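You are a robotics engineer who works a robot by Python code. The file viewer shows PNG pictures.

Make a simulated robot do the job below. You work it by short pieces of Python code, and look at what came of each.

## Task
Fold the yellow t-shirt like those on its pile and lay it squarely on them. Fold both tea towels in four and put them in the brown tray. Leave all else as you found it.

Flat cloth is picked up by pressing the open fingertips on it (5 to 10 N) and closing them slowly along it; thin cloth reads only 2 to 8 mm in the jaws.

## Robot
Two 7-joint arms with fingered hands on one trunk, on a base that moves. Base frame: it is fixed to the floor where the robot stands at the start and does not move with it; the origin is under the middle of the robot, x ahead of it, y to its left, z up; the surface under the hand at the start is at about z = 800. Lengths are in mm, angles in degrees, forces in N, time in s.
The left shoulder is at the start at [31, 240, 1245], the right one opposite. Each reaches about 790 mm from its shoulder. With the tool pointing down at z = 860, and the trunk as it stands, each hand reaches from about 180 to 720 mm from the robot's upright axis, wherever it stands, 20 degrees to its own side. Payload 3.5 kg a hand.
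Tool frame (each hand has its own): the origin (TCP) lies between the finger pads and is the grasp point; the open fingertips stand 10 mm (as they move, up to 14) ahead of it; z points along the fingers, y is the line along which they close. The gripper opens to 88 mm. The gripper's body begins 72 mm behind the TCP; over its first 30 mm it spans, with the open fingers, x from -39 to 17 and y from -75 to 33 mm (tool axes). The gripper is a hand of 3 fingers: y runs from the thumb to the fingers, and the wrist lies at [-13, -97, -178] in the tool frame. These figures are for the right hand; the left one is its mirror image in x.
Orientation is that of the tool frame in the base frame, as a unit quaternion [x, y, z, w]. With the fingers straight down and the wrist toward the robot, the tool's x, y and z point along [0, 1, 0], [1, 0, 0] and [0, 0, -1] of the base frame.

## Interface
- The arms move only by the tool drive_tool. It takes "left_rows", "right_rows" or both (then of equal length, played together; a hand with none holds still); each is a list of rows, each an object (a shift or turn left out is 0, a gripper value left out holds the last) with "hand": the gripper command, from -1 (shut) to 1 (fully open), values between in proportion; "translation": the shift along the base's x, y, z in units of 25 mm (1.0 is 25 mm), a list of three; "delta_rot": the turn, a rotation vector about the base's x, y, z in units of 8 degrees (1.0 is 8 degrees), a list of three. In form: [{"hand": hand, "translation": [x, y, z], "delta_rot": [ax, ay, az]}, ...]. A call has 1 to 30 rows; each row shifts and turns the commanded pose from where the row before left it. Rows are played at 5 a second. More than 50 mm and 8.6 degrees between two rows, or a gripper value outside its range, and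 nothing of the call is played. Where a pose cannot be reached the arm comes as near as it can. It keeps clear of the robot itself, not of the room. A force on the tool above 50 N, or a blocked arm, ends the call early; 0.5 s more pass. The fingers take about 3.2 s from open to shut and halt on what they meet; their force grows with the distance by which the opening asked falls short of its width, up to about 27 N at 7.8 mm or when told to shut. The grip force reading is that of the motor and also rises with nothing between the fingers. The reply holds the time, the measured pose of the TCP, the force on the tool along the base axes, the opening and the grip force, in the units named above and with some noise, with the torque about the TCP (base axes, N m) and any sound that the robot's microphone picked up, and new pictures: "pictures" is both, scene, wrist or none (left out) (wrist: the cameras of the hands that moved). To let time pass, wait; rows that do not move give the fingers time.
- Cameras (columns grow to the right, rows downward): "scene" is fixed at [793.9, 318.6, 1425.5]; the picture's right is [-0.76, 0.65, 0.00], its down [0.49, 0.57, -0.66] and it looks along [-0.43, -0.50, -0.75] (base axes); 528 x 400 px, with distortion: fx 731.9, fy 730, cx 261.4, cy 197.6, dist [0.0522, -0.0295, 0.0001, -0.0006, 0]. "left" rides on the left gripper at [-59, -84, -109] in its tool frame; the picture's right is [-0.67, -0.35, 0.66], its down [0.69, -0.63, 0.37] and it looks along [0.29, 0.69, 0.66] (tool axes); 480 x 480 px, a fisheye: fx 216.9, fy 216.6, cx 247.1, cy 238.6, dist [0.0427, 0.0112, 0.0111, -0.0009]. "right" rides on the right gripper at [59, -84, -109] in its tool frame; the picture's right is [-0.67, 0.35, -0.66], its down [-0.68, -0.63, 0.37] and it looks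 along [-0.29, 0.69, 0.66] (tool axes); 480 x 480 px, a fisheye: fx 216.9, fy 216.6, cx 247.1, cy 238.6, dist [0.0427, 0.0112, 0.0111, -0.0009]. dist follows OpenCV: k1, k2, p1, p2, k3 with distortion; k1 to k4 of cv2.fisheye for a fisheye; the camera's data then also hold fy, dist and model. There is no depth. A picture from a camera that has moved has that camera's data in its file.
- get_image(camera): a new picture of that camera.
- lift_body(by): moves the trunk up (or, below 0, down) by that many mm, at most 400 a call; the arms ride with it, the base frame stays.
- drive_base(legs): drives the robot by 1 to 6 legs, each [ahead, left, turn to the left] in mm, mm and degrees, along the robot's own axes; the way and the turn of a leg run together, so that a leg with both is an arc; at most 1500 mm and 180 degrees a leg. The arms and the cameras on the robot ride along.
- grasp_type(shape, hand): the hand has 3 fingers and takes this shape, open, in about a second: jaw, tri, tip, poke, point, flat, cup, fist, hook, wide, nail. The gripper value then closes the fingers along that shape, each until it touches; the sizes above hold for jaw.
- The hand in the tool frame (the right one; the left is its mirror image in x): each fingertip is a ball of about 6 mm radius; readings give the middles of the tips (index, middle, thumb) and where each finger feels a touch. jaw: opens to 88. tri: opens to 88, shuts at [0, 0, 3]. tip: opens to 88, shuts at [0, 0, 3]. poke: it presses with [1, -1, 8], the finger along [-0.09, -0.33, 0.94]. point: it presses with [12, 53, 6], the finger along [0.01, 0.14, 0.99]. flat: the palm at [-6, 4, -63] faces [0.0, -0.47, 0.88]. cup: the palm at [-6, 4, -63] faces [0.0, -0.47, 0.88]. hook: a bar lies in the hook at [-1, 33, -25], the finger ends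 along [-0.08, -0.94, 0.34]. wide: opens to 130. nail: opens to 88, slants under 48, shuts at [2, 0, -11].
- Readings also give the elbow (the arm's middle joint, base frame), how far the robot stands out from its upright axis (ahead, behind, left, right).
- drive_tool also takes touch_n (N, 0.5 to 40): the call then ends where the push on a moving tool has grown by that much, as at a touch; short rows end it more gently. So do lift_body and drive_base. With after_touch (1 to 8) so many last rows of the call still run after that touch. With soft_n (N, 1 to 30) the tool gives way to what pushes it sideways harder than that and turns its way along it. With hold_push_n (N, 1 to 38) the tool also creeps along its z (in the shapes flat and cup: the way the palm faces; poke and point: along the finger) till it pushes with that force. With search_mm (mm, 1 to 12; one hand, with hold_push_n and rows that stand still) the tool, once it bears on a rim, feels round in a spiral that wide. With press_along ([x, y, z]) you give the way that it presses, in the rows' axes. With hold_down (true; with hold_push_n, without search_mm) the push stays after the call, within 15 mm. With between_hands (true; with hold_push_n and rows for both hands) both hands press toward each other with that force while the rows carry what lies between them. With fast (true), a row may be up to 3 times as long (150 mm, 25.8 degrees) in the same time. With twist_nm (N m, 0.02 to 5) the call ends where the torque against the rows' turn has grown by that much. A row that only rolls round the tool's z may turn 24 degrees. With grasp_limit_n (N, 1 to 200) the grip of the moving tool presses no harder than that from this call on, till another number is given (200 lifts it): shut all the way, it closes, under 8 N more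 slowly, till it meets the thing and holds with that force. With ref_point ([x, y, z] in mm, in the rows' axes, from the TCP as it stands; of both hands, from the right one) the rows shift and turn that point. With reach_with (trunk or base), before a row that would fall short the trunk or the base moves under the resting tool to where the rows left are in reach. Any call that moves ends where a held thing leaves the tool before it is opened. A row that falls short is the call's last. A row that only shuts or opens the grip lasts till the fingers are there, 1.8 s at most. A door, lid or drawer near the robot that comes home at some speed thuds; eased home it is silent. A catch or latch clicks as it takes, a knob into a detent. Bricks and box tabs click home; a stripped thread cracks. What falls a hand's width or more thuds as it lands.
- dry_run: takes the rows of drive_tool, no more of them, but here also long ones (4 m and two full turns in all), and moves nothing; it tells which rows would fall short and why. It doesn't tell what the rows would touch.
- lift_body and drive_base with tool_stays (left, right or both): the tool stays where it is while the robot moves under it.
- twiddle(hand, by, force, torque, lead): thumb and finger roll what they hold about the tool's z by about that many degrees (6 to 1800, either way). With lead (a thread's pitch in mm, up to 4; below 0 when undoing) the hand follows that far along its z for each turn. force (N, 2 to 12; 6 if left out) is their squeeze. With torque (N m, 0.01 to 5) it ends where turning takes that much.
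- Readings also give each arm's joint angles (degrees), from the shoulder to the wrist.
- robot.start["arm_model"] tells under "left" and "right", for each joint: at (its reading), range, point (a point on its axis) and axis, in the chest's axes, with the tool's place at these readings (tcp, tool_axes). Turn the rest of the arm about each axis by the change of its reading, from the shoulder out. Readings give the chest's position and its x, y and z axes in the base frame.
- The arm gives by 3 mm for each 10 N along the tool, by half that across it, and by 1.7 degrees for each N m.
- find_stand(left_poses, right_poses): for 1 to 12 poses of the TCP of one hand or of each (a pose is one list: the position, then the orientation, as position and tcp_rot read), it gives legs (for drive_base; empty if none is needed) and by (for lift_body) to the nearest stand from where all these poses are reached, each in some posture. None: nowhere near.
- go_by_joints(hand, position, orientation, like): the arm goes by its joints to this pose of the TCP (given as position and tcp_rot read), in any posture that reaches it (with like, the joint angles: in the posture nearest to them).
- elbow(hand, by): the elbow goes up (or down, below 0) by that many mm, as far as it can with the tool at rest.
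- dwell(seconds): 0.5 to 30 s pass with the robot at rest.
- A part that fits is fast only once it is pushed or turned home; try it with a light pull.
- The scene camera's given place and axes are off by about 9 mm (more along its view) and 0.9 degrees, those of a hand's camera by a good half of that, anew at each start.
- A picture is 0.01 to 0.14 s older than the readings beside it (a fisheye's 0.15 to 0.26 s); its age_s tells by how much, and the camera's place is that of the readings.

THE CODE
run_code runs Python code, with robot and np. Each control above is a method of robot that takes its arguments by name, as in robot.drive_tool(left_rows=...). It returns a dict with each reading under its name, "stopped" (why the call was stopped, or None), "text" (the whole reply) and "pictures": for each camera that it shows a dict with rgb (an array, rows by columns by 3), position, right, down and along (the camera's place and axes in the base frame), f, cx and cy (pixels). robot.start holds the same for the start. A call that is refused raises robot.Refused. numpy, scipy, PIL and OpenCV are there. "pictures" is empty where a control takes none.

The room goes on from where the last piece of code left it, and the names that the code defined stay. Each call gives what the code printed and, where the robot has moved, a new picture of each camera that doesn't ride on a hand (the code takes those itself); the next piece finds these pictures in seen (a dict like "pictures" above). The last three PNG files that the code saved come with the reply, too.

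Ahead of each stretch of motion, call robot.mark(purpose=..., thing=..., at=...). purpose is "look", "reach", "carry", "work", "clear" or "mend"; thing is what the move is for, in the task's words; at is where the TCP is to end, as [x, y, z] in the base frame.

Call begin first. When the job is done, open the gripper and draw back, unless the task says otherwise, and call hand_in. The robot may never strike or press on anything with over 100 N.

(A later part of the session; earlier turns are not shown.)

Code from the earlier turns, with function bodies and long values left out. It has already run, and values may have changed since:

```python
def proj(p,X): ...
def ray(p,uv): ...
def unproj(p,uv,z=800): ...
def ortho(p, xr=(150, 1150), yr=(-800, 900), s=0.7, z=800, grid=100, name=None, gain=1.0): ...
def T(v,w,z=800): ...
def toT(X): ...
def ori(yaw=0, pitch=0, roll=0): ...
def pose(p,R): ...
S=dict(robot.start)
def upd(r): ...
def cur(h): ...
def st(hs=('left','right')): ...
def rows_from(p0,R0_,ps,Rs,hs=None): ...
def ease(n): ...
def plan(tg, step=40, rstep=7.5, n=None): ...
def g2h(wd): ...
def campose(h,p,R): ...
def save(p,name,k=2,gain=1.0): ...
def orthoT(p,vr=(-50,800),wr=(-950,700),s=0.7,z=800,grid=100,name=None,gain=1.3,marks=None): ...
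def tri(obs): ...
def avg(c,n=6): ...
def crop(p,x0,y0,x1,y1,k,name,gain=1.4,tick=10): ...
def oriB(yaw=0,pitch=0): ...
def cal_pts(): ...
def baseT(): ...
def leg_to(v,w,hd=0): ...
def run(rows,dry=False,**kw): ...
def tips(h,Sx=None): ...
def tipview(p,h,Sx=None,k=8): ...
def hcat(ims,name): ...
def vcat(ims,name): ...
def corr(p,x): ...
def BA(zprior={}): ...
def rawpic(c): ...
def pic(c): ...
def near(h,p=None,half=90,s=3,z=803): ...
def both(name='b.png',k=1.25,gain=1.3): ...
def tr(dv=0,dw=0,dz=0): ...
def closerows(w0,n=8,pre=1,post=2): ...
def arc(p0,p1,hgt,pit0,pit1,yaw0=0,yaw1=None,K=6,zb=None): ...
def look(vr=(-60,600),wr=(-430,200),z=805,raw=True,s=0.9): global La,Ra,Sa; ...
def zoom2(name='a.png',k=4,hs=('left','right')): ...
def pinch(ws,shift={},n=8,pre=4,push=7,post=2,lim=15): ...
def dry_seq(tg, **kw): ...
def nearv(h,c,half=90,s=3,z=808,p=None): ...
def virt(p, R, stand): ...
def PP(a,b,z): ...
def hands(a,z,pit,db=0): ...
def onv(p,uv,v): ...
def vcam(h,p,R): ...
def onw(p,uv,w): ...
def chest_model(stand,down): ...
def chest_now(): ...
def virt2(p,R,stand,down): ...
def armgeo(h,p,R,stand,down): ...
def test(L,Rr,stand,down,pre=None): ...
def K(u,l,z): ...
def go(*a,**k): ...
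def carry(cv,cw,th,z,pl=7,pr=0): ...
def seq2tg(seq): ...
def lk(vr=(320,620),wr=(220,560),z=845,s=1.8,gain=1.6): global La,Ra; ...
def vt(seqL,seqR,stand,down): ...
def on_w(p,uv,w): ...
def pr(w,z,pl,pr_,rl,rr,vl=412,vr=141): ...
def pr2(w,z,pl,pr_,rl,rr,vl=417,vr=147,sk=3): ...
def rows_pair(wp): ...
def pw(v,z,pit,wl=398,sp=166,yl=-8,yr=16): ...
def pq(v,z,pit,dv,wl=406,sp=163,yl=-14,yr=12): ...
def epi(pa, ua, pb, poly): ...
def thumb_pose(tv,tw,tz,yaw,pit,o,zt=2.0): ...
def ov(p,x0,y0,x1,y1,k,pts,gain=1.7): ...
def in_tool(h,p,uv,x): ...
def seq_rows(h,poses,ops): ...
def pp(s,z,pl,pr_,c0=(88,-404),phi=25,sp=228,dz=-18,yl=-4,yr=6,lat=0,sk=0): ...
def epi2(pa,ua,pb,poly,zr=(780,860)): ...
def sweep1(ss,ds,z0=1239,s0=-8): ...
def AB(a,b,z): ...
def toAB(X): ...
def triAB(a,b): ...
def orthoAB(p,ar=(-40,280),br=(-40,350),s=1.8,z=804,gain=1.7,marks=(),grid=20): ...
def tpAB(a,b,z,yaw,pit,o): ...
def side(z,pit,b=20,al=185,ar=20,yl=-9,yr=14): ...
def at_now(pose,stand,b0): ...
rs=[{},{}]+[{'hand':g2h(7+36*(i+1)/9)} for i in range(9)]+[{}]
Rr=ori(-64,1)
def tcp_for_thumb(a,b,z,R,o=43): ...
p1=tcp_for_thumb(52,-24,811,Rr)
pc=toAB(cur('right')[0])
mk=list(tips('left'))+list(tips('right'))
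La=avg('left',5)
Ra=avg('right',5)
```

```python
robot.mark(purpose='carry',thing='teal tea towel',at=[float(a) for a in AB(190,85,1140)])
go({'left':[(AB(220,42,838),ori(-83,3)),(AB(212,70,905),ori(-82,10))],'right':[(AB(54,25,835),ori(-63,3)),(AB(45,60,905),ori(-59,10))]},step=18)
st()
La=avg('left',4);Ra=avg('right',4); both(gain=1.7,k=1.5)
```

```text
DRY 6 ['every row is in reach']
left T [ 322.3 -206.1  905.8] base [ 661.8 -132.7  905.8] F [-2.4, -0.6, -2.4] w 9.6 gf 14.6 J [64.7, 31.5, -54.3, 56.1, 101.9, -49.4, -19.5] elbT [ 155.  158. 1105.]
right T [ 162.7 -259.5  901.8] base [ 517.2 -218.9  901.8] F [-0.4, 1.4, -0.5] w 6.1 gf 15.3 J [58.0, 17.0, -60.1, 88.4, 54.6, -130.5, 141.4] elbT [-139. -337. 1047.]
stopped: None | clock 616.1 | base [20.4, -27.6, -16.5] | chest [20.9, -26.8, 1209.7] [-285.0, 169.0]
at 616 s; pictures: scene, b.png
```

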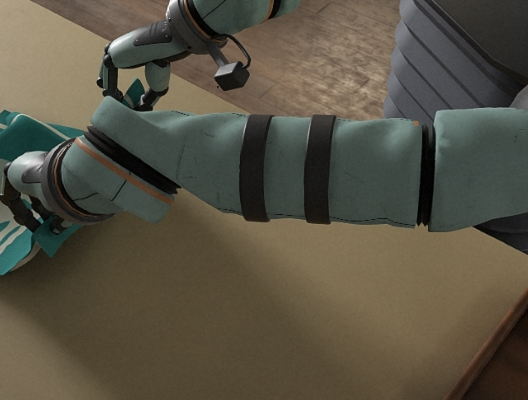

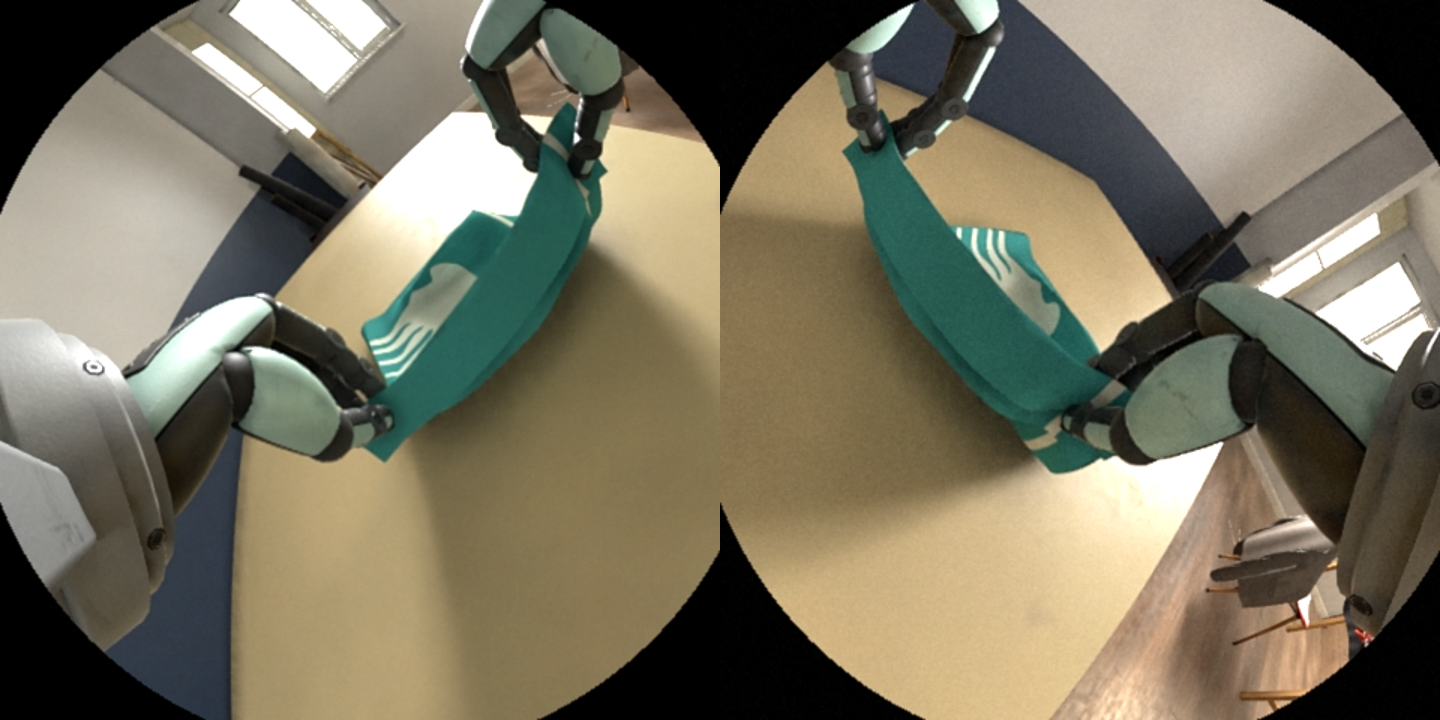

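```python
La=avg('left',8);Ra=avg('right',8)
hcat([ov(La,330,50,430,200,6,[],2.2),ov(Ra,170,220,290,330,7,[],2.6)],'a.png'); print(S['right_fingertips'],S['left_fingertips'])
```

```text
[[5.2, 9.2, 3.5], [-9.0, 9.0, 2.2], [2.0, -3.9, 0.5]] [[-5.3, 8.7, 1.8], [10.1, 10.1, 1.4], [-1.4, -3.9, 0.6]]
at 616 s; pictures: a.png
```

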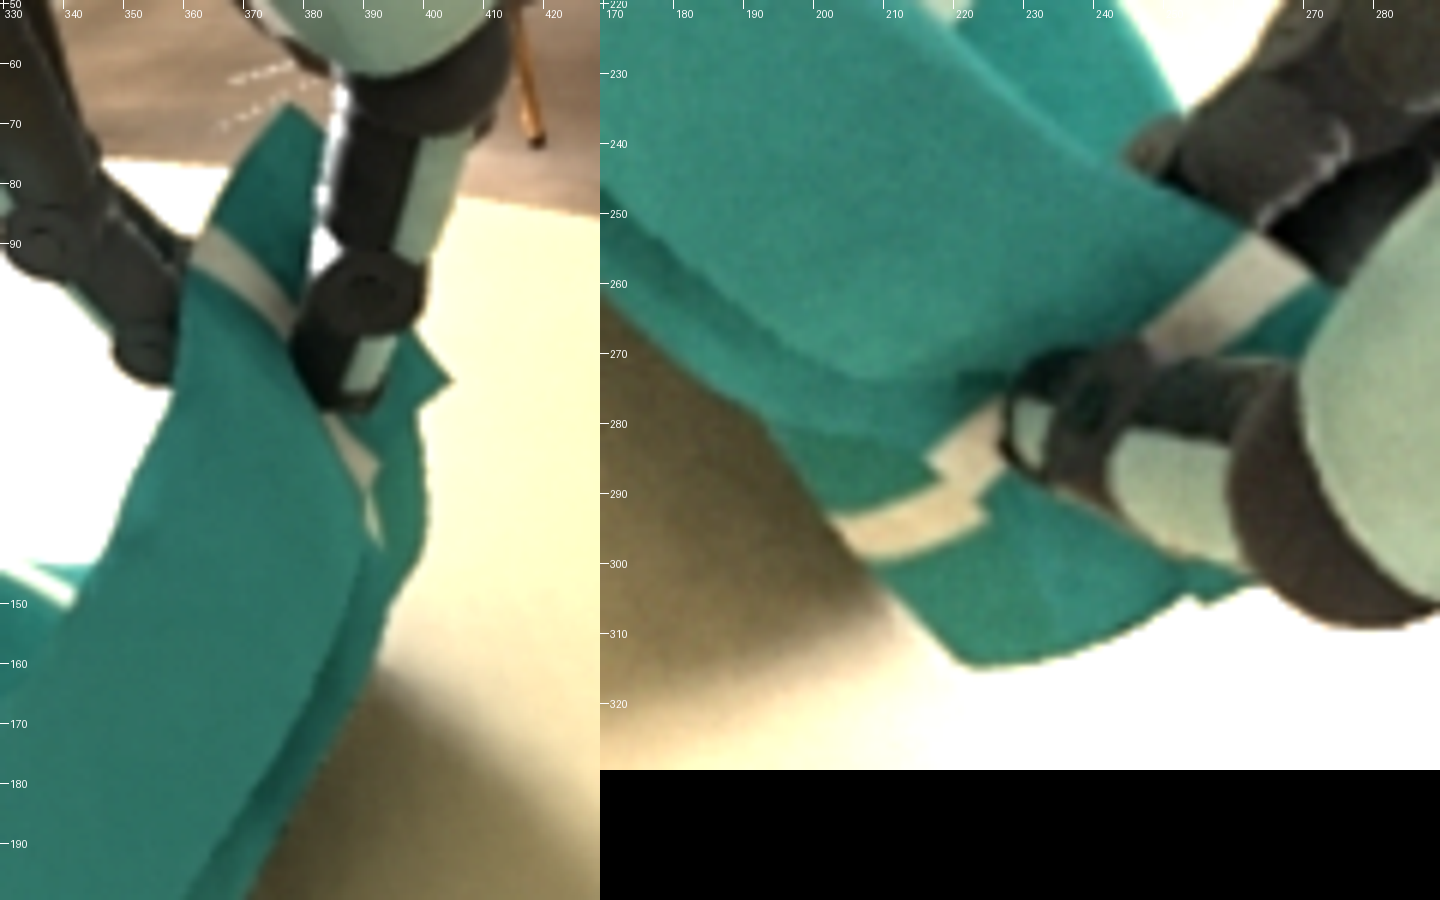

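```python
standT=(-300,40,22); b0=baseT()
l,r_=pw(122,1150,14,wl=400,sp=167,yl=-12,yr=13)
ln,rn=at_now(l,standT,b0),at_now(r_,standT,b0); print(toT(ln[0]),toT(rn[0]))
robot.mark(purpose='carry',thing='teal tea towel',at=[float(a) for a in l[0]])
lm=(AB(200,100,1020),ori(-79,14)); rm=(AB(33,102,1020),ori(-55,14))
go({'left':[lm,(AB(196,50,1115),ori(-73,14)),ln],'right':[rm,(AB(30,72,1115),ori(-48,14)),rn]},step=26)
upd(robot.dwell(seconds=0.8)); st()
La=avg('left',4);Ra=avg('right',4);Sa=avg('scene',4); both(gain=1.7,k=1.5)
```

```text
[ 263.70366366  -66.26009597 1150.        ] [ 134.28793405 -171.80898951 1150.        ]
DRY 15 ['every row is in reach']
left T [ 263.2  -64.9 1149.4] base [ 574.    -7.3 1149.4] F [-2.3, -0.6, -3.3] w 9.4 gf 14.4 J [76.7, 76.8, -54.9, 114.1, 94.2, -59.5, 44.1] elbT [ 153.  342. 1258.]
right T [ 134.2 -171.  1149.4] base [ 470.6 -138.5 1149.4] F [-0.3, 1.5, 1.3] w 6.1 gf 14.6 J [100.9, 30.6, -68.0, 111.0, 104.1, -137.8, 153.5] elbT [ -95. -361. 1283.]
stopped: None | clock 620.9 | base [20.4, -27.6, -16.5] | chest [20.5, -25.5, 1209.7] [-285.0, 169.0]
at 621 s; pictures: scene, b.png
```

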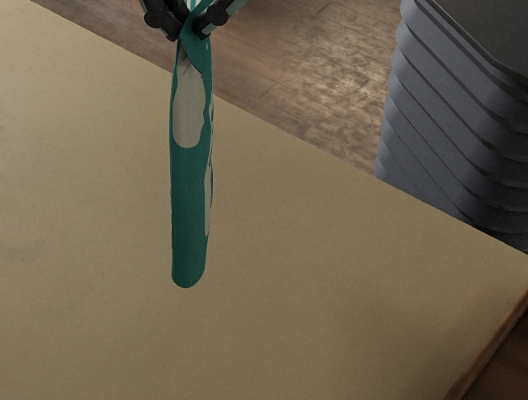

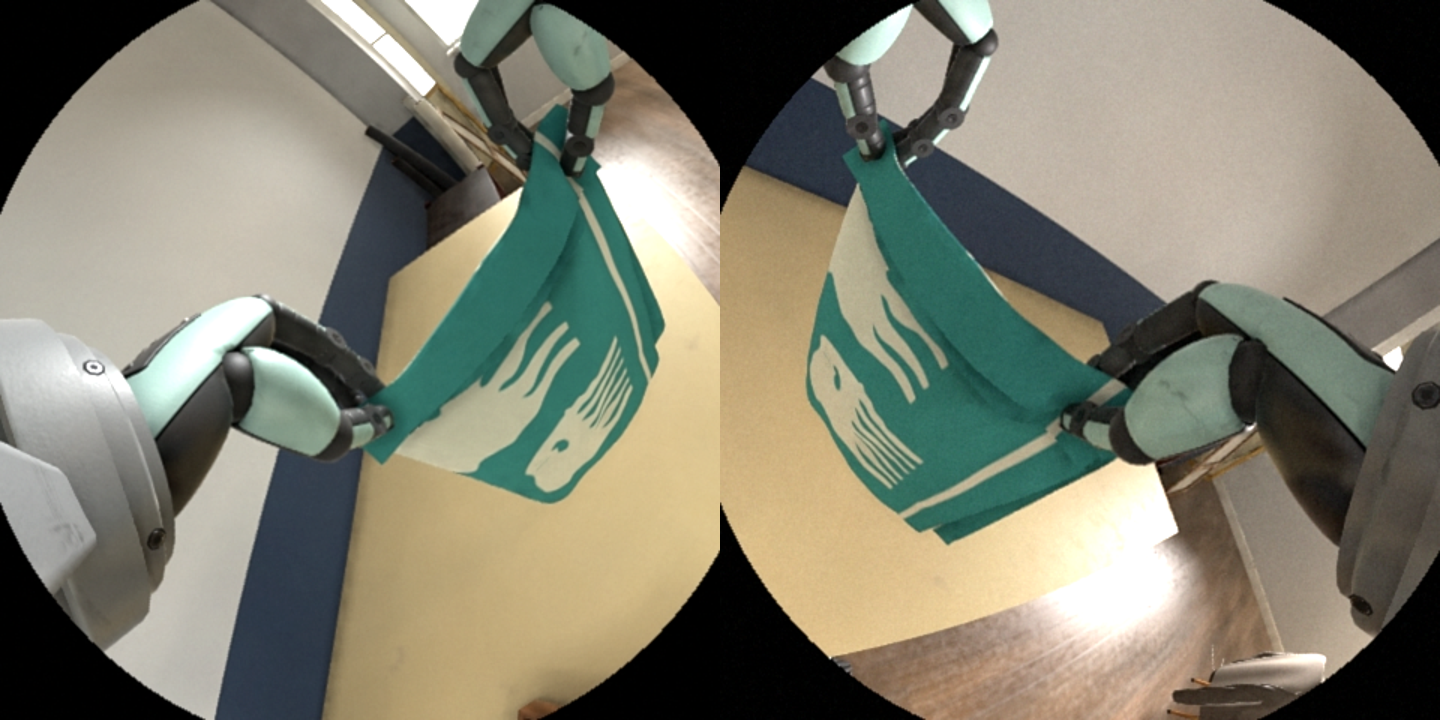

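```python
La=avg('left',8);Ra=avg('right',8);Sa=avg('scene',8)
hcat([ov(La,330,180,470,350,5,[],2.0),ov(Ra,40,230,200,385,5,[],2.6)],'a.png')
for nm,a,b in [('low corner',(438,241),(133,354)),('low corner2',(435,250),(133,354)),('top corner',(443,219),(152,362)),('top corner2',(438,241),(152,362)),('stripe',(432,252),(121,343))]: print(nm,tri([(La,a),(Ra,b)]))
print('fold bottom',tri([(La,(367,335)),(Sa,(187,288))]),tri([(Ra,(58,265)),(Sa,(187,288))]))
```

```text
low corner (array([ 122.44929225, -210.63520652,  860.86658881]), [0.1, 0.1])
low corner2 (array([ 128.83384675, -241.22041048,  780.19618581]), [1.5, 1.5])
top corner (array([ 103.48076874, -224.77051942,  897.15193949]), [1.1, 1.1])
top corner2 (array([ 109.44199616, -319.45007854,  686.14232723]), [8.1, 8.1])
stripe (array([ 140.01036191, -187.64061688,  874.15094468]), [0.2, 0.2])
fold bottom (array([282.76405182, -86.10821095, 856.39030838]), [1.7, 1.7]) (array([275.50672203, -90.33048713, 843.20006614]), [4.3, 4.3])
at 621 s; pictures: a.png
```

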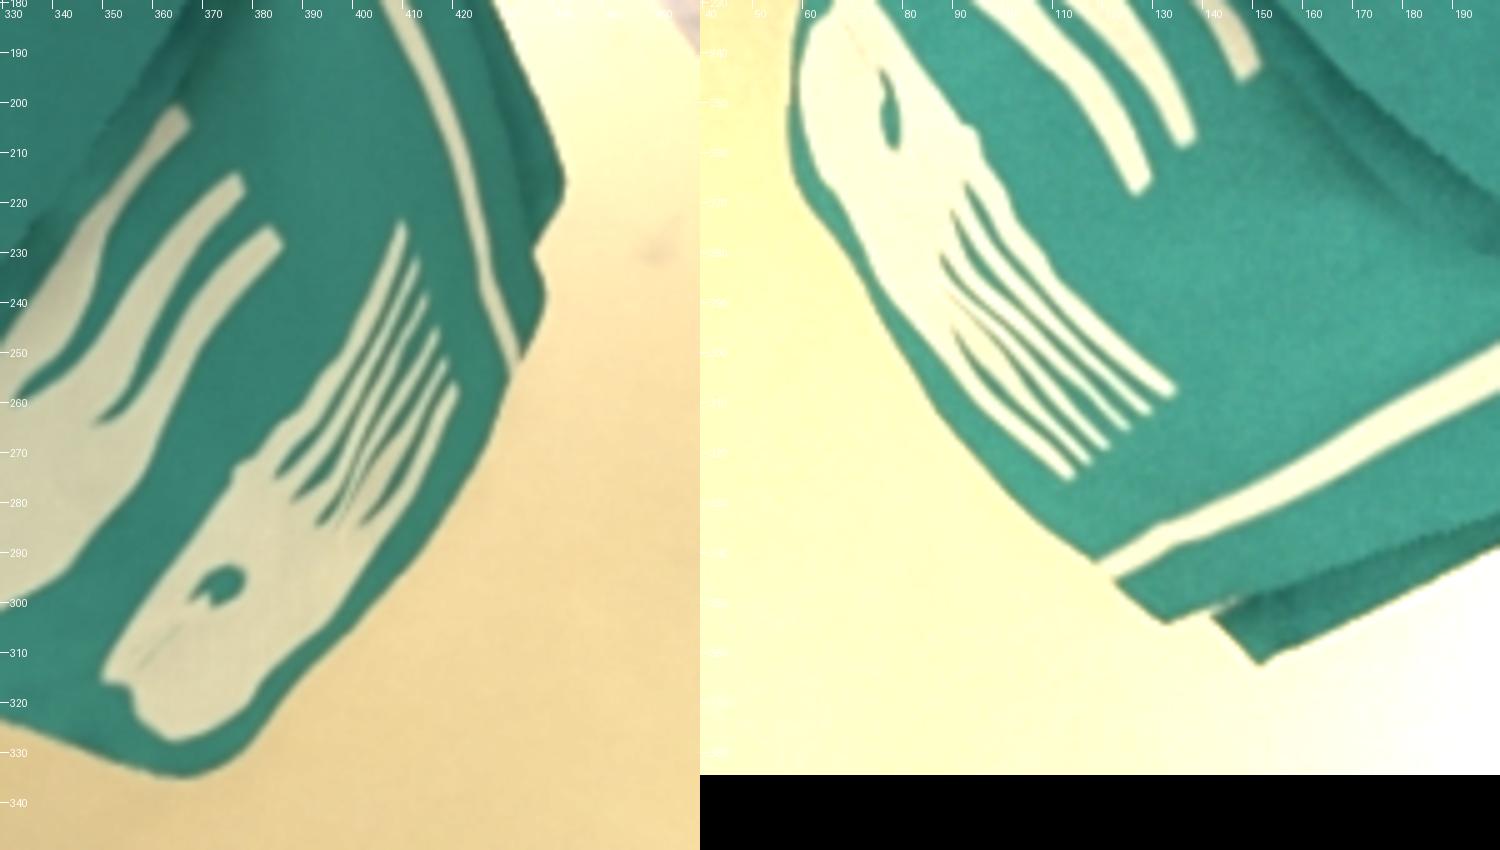

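```python
pl,pr_=toT(cur('left')[0]),toT(cur('right')[0]); e1=(pl-pr_)[:2]/np.linalg.norm((pl-pr_)[:2]); e2=np.array([e1[1],-e1[0]])
def loc(X): X=np.array(X,float); return np.array([(X[:2]-pr_[:2])@e1,(X[:2]-pr_[:2])@e2,X[2]-pr_[2]]).round(0)
for z in (850,860,870,880,890): print(z,'Sa',loc(toT(unproj(Sa,[(187,288)],z)[0])),'La fold',loc(toT(unproj(La,[(367,335)],z)[0])),'Ra low',loc(toT(unproj(Ra,[(132.5,354)],z)[0])),'Ra top',loc(toT(unproj(Ra,[(151.5,362)],z)[0])),'La low',loc(toT(unproj(La,[(438.5,239)],z)[0])),'La top',loc(toT(unproj(La,[(442.5,217)],z)[0])))
for nm,a,b in [('leg1',(420.5,257),(113.5,324)),('leg6',(410,224),(134,307.5)),('ear',(372,296),(77,254)),('legU',(385,226),(127,267)),('legU3',(366,202),(149,244)),('stripe end',(432.5,253),(120.5,343.5))]:
    X,e=tri([(La,a),(Ra,b)]); print(nm,loc(X),e)
ov(Sa,150,0,250,300,3,[],2.0).save('a.png')
```

```text
850 Sa [ 163.   31. -299.] La fold [ 170.   30. -299.] Ra low [ -36.   26. -299.] Ra top [ -70.   41. -299.] La low [ -43.   28. -299.] La top [ -88.   43. -299.]
860 Sa [ 170.   30. -289.] La fold [ 169.   26. -289.] Ra low [ -34.   23. -289.] Ra top [ -67.   37. -289.] La low [ -39.   24. -289.] La top [ -82.   39. -289.]
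870 Sa [ 177.   29. -279.] La fold [ 168.   22. -279.] Ra low [ -32.   19. -279.] Ra top [ -65.   33. -279.] La low [ -34.   21. -279.] La top [ -76.   35. -279.]
880 Sa [ 184.   28. -269.] La fold [ 167.   18. -269.] Ra low [ -30.   16. -269.] Ra top [ -62.   29. -269.] La low [ -29.   17. -269.] La top [ -71.   31. -269.]
890 Sa [ 191.   27. -259.] La fold [ 166.   14. -259.] Ra low [ -28.   12. -259.] Ra top [ -59.   25. -259.] La low [ -25.   13. -259.] La top [ -65.   26. -259.]
leg1 [  25.   12. -233.] [0.0, 0.0]
leg6 [  26.    6. -139.] [0.1, 0.1]
ear [ 118.    6. -171.] [1.9, 1.9]
legU [ 59.   2. -93.] [0.3, 0.3]
legU3 [ 60.   8. -56.] [0.2, 0.2]
stripe end [  -7.   17. -280.] [0.0, 0.0]
at 621 s; pictures: a.png
```

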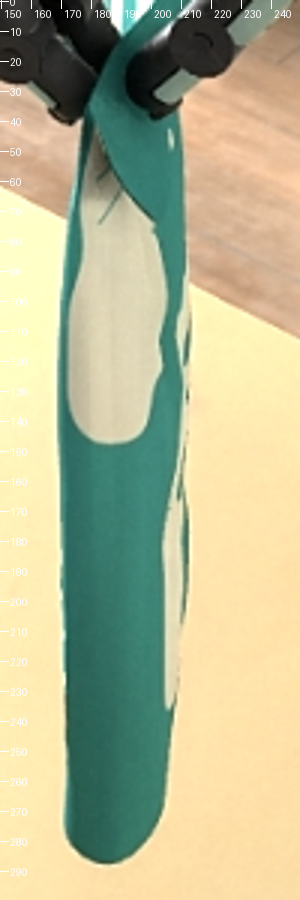

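```python
PL0,PR0=toT(cur('left')[0]),toT(cur('right')[0]); ph=-50.7
ds_=np.array([np.cos(np.radians(ph)),np.sin(np.radians(ph)),0])
def ps(s,z,pit,dzr=0):
    a=PL0+ds_*s; b=PR0+ds_*s
    return (T(a[0],a[1],z),ori(ph-12,pit)),(T(b[0],b[1],z+dzr),ori(ph+13,pit))
seq=[ps(120,1130,20),ps(225,1090,26)]
ss=[192,155,118,85,54,26,0,-24,-46,-63,-72]; dz=[9,21,39,63,91,121,153,187,221,253,273]
back=[ps(s_,1090-d_,26-25*d_/273) for s_,d_ in zip(ss,dz)]
dry_seq({'left':[a for a,b in seq+back],'right':[b for a,b in seq+back]})
print(toT(back[-1][0][0]),toT(back[-1][1][0]))
```

```text
['every row is in reach']
[217.62080602  -9.14717227 817.        ] [  88.64470695 -115.3082097   817.        ]
at 621 s; pictures: scene
```

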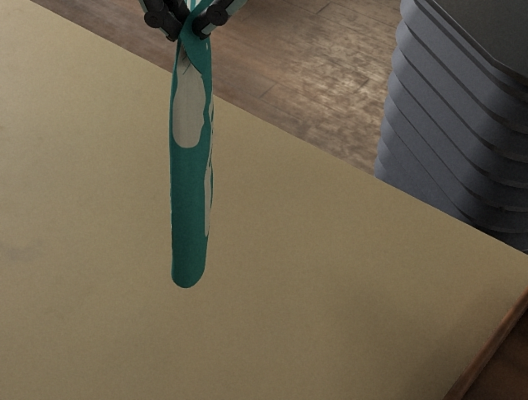

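```python
robot.mark(purpose='mend',thing='teal tea towel',at=[float(a) for a in back[-1][1][0]])
go({'left':[a for a,b in seq],'right':[b for a,b in seq]},n=12)
upd(robot.dwell(seconds=0.6))
run(rows_pair(back)); st()
# new towel frame: a along the held edge (right hand to left hand), b inward
PH=ph+90; dd=np.array([np.cos(np.radians(PH)),np.sin(np.radians(PH))]); nn=np.array([-dd[1],dd[0]]); C0=toT(cur('right')[0])[:2].copy()
La=avg('left',8);Ra=avg('right',8)
mk=list(tips('left'))+list(tips('right'))
hcat([orthoAB(q,ar=(-80,220),br=(-50,310),s=2.0,z=803,marks=mk) for q in (La,Ra)],'a.png'); both(gain=1.7,k=1.4)
```

```text
DRY 12 ['every row is in reach']
left T [217.9  -9.  817.3] base [517.8  37.6 817.3] F [-3.1, -1.6, -1.4] w 9.3 gf 14.9 J [40.9, 61.6, -63.6, 107.1, 52.6, -44.5, 44.4] elbT [ 124.  350. 1095.]
right T [  88.2 -114.6  817. ] base [413.6 -93.2 817. ] F [0.6, 1.0, 0.7] w 5.8 gf 14.9 J [58.1, 12.9, -82.0, 96.6, 54.9, -117.1, 142.6] elbT [-136. -314. 1033.]
stopped: None | clock 627.7 | base [20.4, -27.6, -16.5] | chest [20.1, -25.1, 1209.2] [-285.0, 169.0]
at 628 s; pictures: scene, a.png, b.png
```

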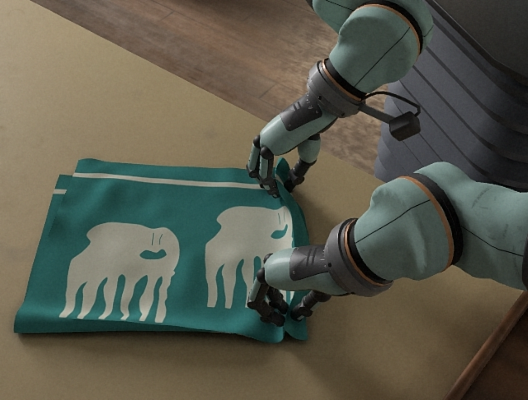

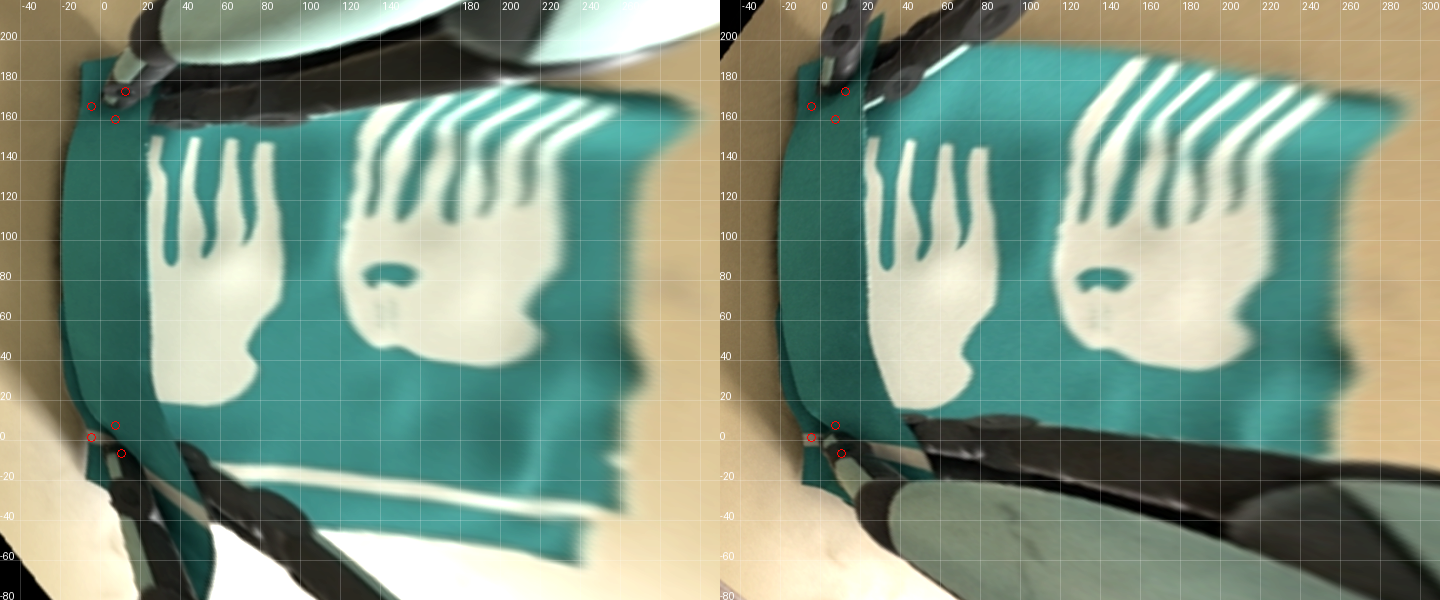

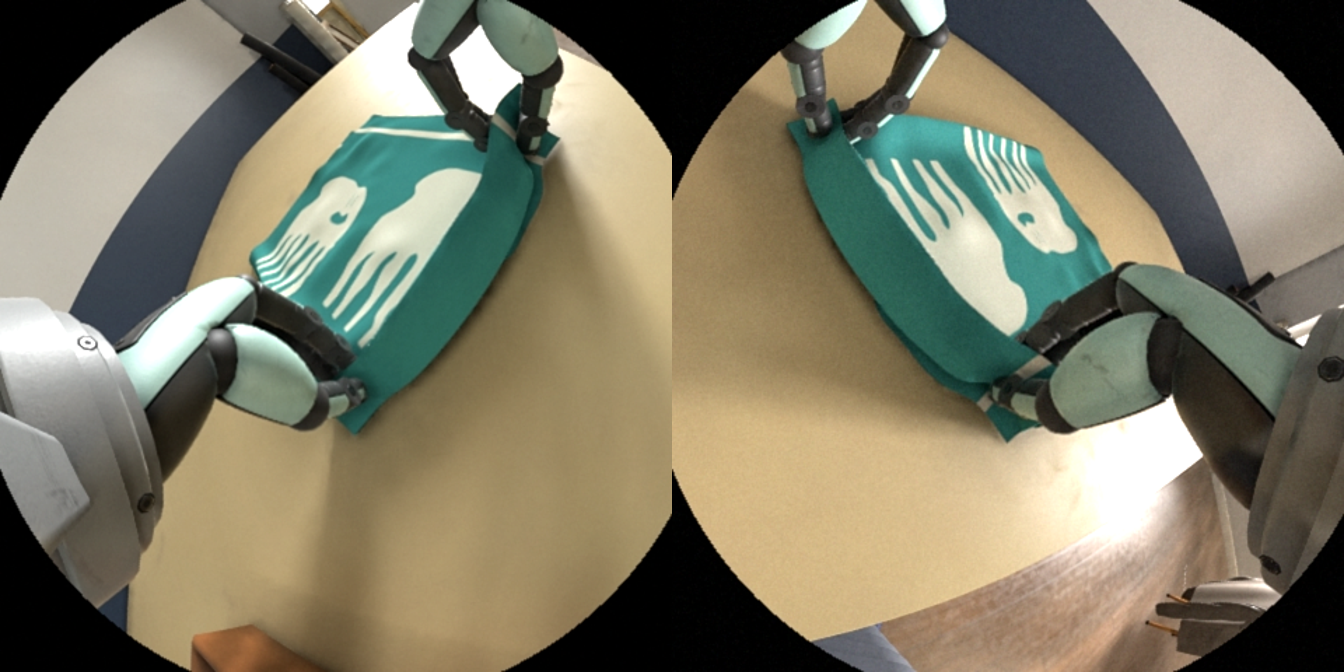

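```python
go({'right':[(AB(1,0,812),None)]},n=1)
rs=[{},{}]+[{'hand':g2h(7+56*(i+1)/12)} for i in range(12)]+[{}]
run({'right':rs},hold_push_n=5); st()
print([toAB(x).round(1) for x in tips('right')])
La=avg('left',8);Ra=avg('right',8);Sa=avg('scene',8)
mk=list(tips('left'))+list(tips('right'))
hcat([orthoAB(q,ar=(-50,90),br=(-70,110),s=4,z=803,marks=mk,grid=10) for q in (La,Ra)],'a.png'); both(gain=1.7,k=1.4)
orthoAB(Sa,ar=(-80,220),br=(-70,290),s=3,z=803,marks=mk).save('c.png')
```

```text
DRY 1 ['every row is in reach']
left T [217.8  -9.1 817.5] base [517.7  37.5 817.5] F [-3.1, -1.6, -1.4] w 9.3 gf 15.0 J [40.9, 61.6, -63.6, 107.1, 52.6, -44.4, 44.4] elbT [ 124.  350. 1095.]
right T [  88.9 -113.4  809.6] base [414.  -91.9 809.6] F [-0.9, 0.9, 5.0] w 62.5 gf 4.9 J [57.7, 12.4, -82.5, 95.2, 53.7, -115.3, 141.9] elbT [-137. -312. 1031.]
stopped: None | clock 632.9 | base [20.4, -27.6, -16.5] | chest [19.7, -25.1, 1209.3] [-285.0, 169.0]
[array([ 14.3,  31.3, 807.2]), array([  2.6,  39.6, 806.9]), array([ -7.8, -39.4, 806.6])]
at 633 s; pictures: scene, a.png, b.png, c.png
```

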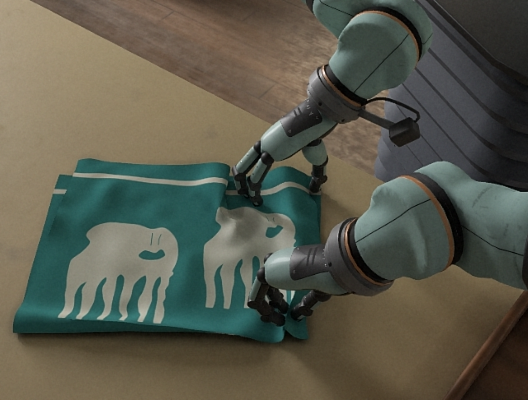

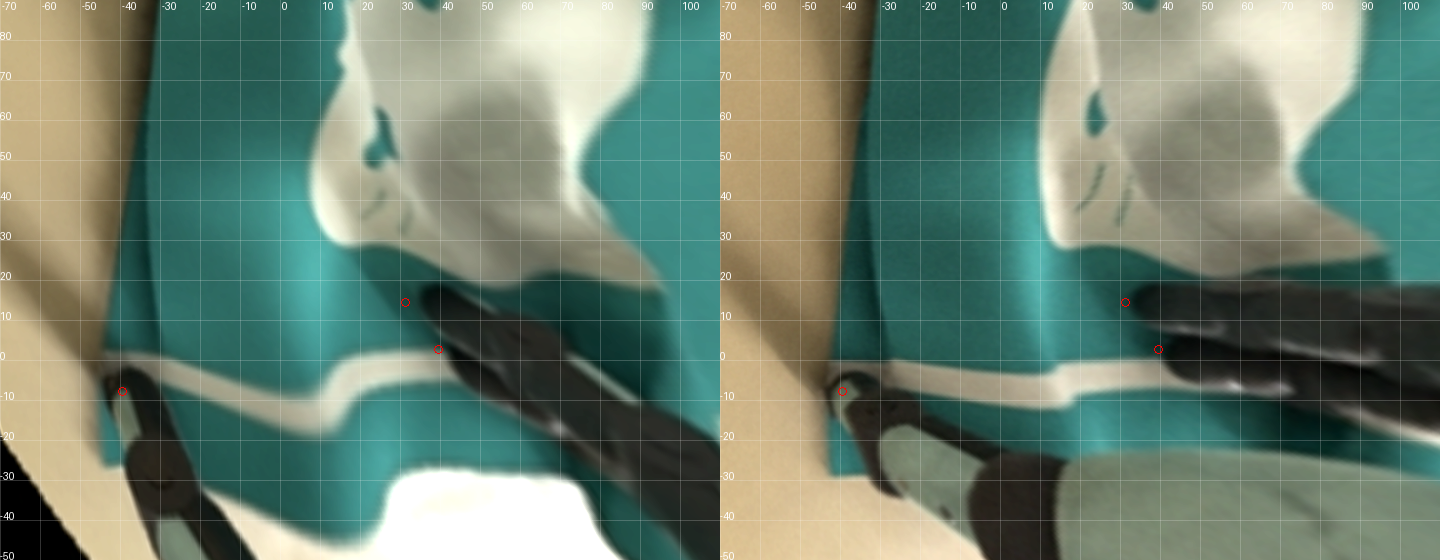

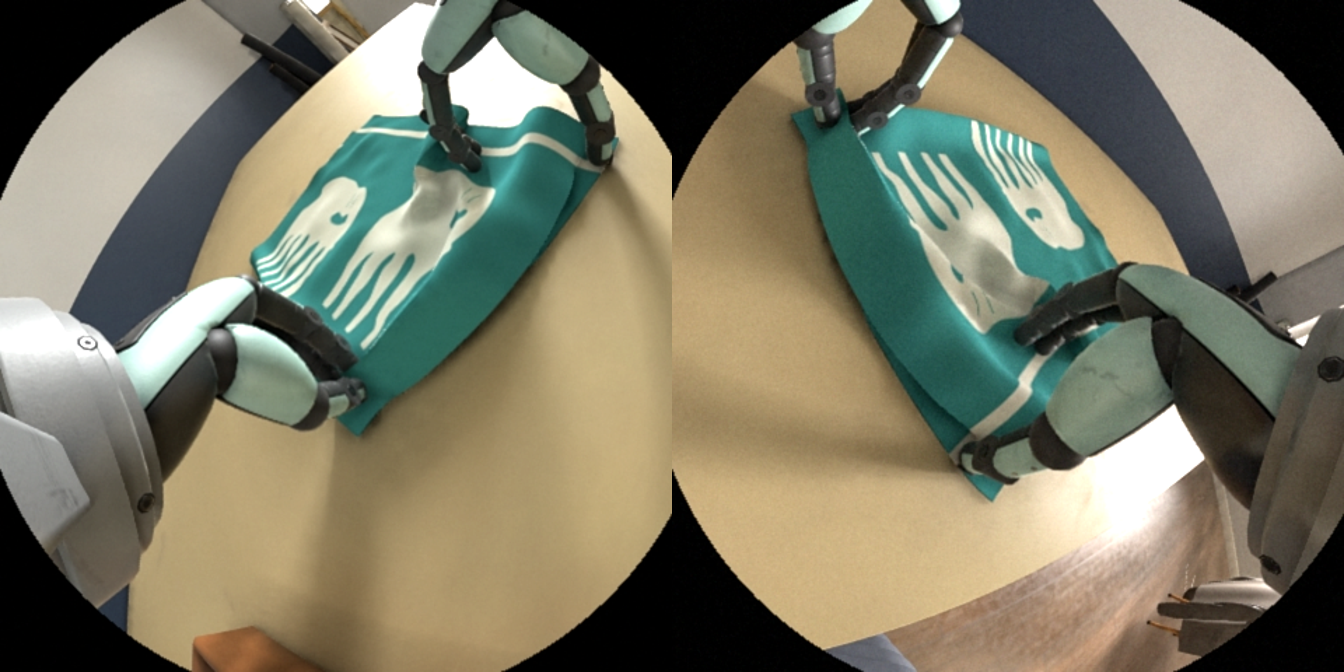

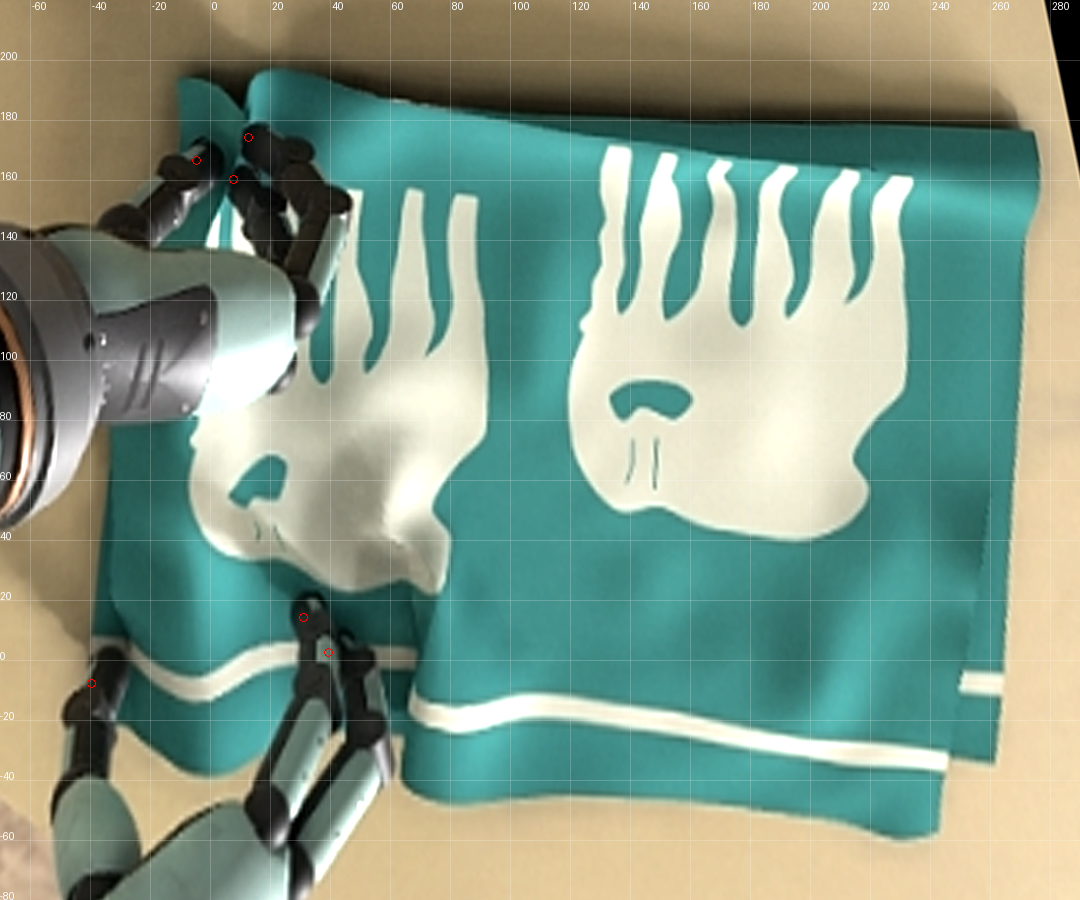

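```python
Rr=ori(ph+9,1)
p1=tcp_for_thumb(-6,-39,811,Rr,42); print(toAB(p1))
pc=toAB(cur('right')[0]); R_c=cur('right')[1]
poses=[(AB(pc[0],pc[1],818),R_c),(AB(pc[0]-.5,pc[1]-2.5,825),R_c),(AB(pc[0]-1,pc[1]-5,827),ori(ph+11.5,1)),(AB(pc[0]-1.5,pc[1]-7.5,827),ori(ph+10,1)),(p1+[0,0,12],Rr),(p1+[0,0,6],Rr),(p1+[0,0,1],Rr)]
rows={'right':seq_rows('right',poses,[62,57,52,47,42,42,42])}
r=run(rows,dry=True); assert 'every row is in reach' in r['text']
run(rows); st(['right'])
print([toAB(x).round(1) for x in tips('right')])
La=avg('left',8);Ra=avg('right',8);Sa=avg('scene',8)
mk=list(tips('left'))+list(tips('right'))
hcat([orthoAB(q,ar=(-50,90),br=(-70,110),s=4,z=803,marks=mk,grid=10) for q in (La,Ra)],'a.png'); both(gain=1.7,k=1.4)
orthoAB(Sa,ar=(-80,120),br=(-70,150),s=4,z=803,marks=mk,grid=10).save('c.png')
```

```text
[ -1.62705448 -11.39030859 813.88830185]
DRY 7 ['every row is in reach']
right T [  79.8 -107.2  813. ] base [403.8 -87.7 813. ] F [-0.7, 1.3, 2.8] w 42.3 gf 0.1 J [55.0, 10.3, -80.6, 95.7, 55.7, -123.6, 148.3] elbT [-142. -301. 1018.]
stopped: None | clock 634.9 | base [20.4, -27.6, -16.5] | chest [20.2, -25.2, 1209.2] [-285.0, 170.0]
[array([  7.7,  14.9, 810.4]), array([ -6.5,  17.1, 811.1]), array([ -5.4, -38.7, 809.4])]
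at 635 s; pictures: scene, a.png, b.png, c.png
```

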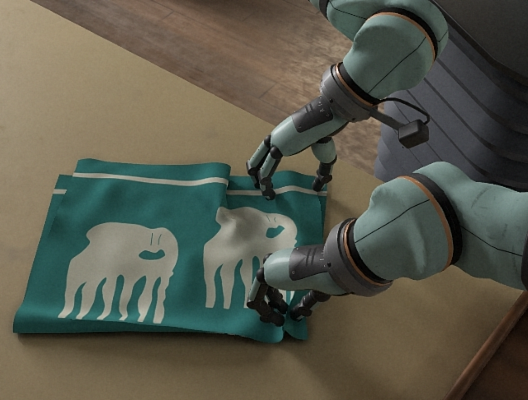

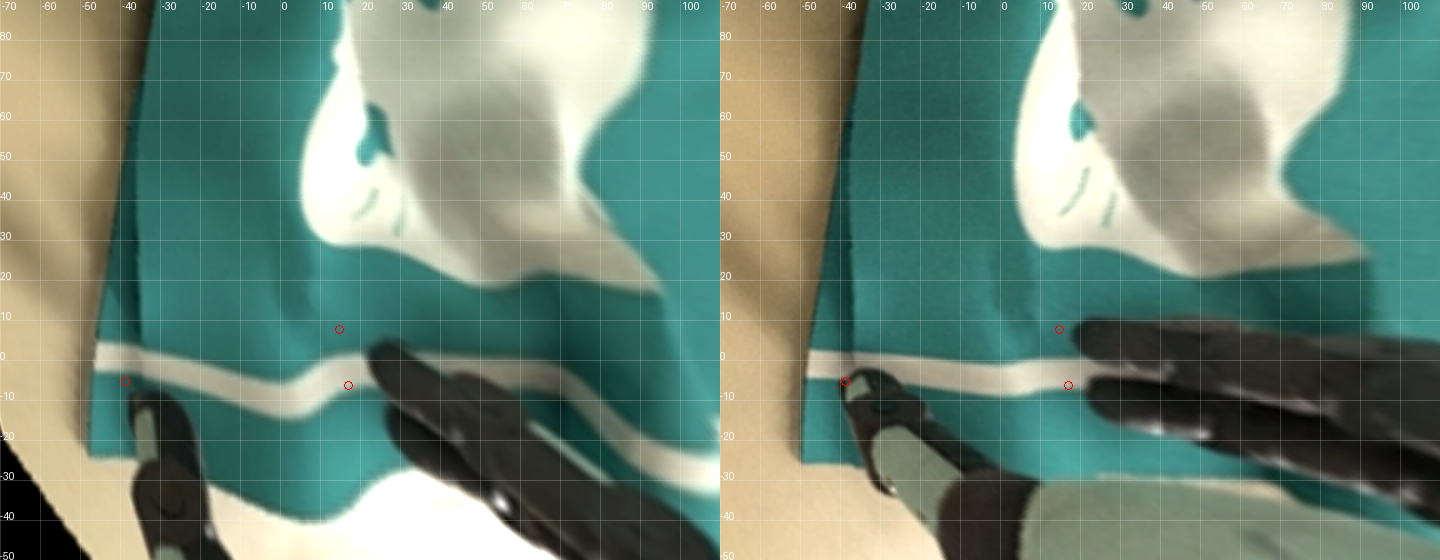

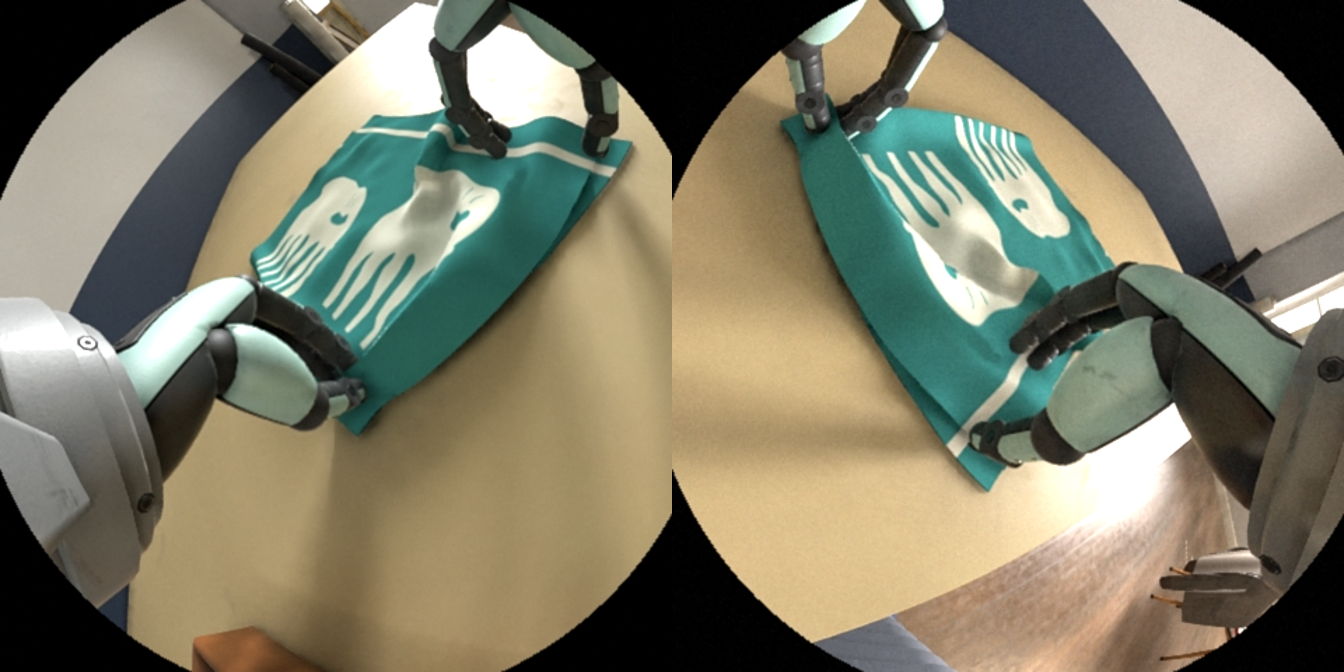

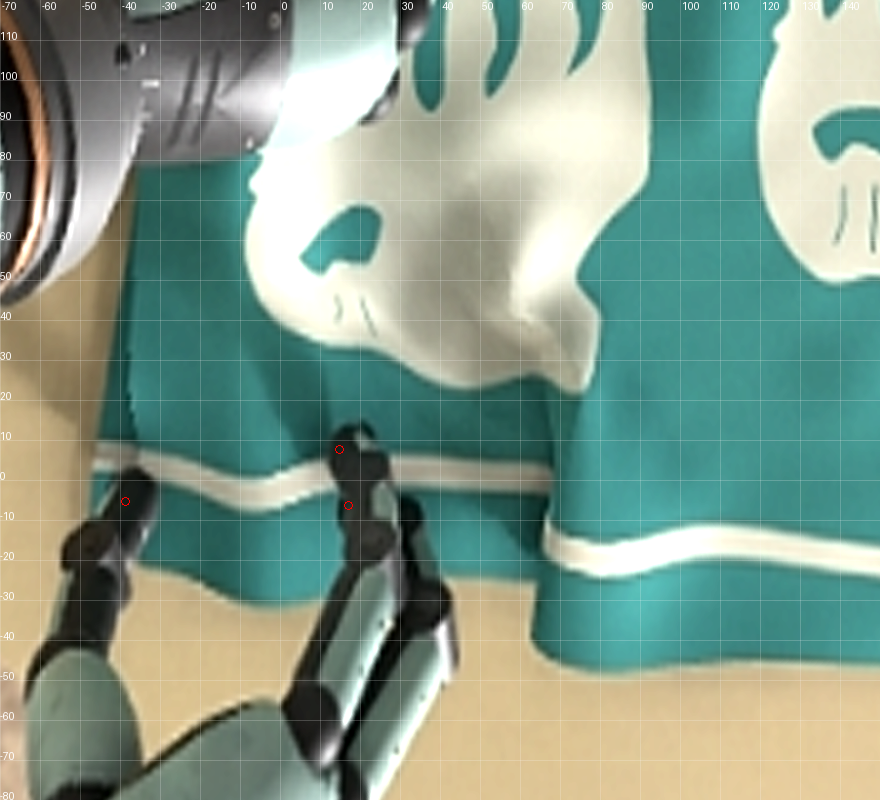

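```python
pc=toAB(cur('right')[0])
go({'right':[(AB(pc[0],pc[1]-2,817),None),(AB(pc[0],pc[1]-5,817),None),(AB(pc[0],pc[1]-5,813),None)]},n=3)
La=avg('left',5);Ra=avg('right',5)
mk=list(tips('left'))+list(tips('right'))
hcat([orthoAB(q,ar=(-50,70),br=(-70,70),s=4,z=803,marks=mk,grid=10) for q in (La,Ra)],'c.png')
r=pinch({'right':42},shift={'right':17},push=7,n=14,pre=3); st()
print(toAB(cur('right')[0]))
La=avg('left',5);Ra=avg('right',5)
hcat([ov(La,330,40,480,190,5,[],2.0),ov(Ra,150,200,300,350,5,[],2.2)],'a.png'); both(gain=1.7,k=1.4)
```

```text
DRY 3 ['every row is in reach']
right T [  89.8 -114.7  809.2] base [415.2 -92.9 809.2] F [-2.5, 1.3, 7.1] w 10.0 gf 14.8 J [55.8, 10.8, -80.5, 93.4, 54.0, -119.7, 145.5] elbT [-141. -303. 1022.]
stopped: None | clock 639.8 | base [20.4, -27.6, -16.5] | chest [19.0, -24.8, 1209.2] [-285.0, 170.0]
right [[4.8, 9.5, 2.5], [-8.5, 10.8, 1.6], [1.2, -3.7, -0.2]]
left T [217.5  -9.2 817.7] base [517.5  37.4 817.7] F [-3.1, -2.2, -1.5] w 9.3 gf 15.1 J [41.0, 61.5, -63.6, 107.0, 52.6, -44.4, 44.4] elbT [ 125.  348. 1095.]
right T [  89.8 -114.7  809.2] base [415.2 -92.9 809.2] F [-2.5, 1.3, 7.1] w 10.0 gf 14.8 J [55.8, 10.8, -80.5, 93.4, 54.0, -119.7, 145.5] elbT [-141. -303. 1022.]
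stopped: None | clock 639.8 | base [20.4, -27.6, -16.5] | chest [19.0, -24.8, 1209.2] [-285.0, 170.0]
[  1.22894449   1.0675652  809.2       ]
at 640 s; pictures: scene, c.png, a.png, b.png
```

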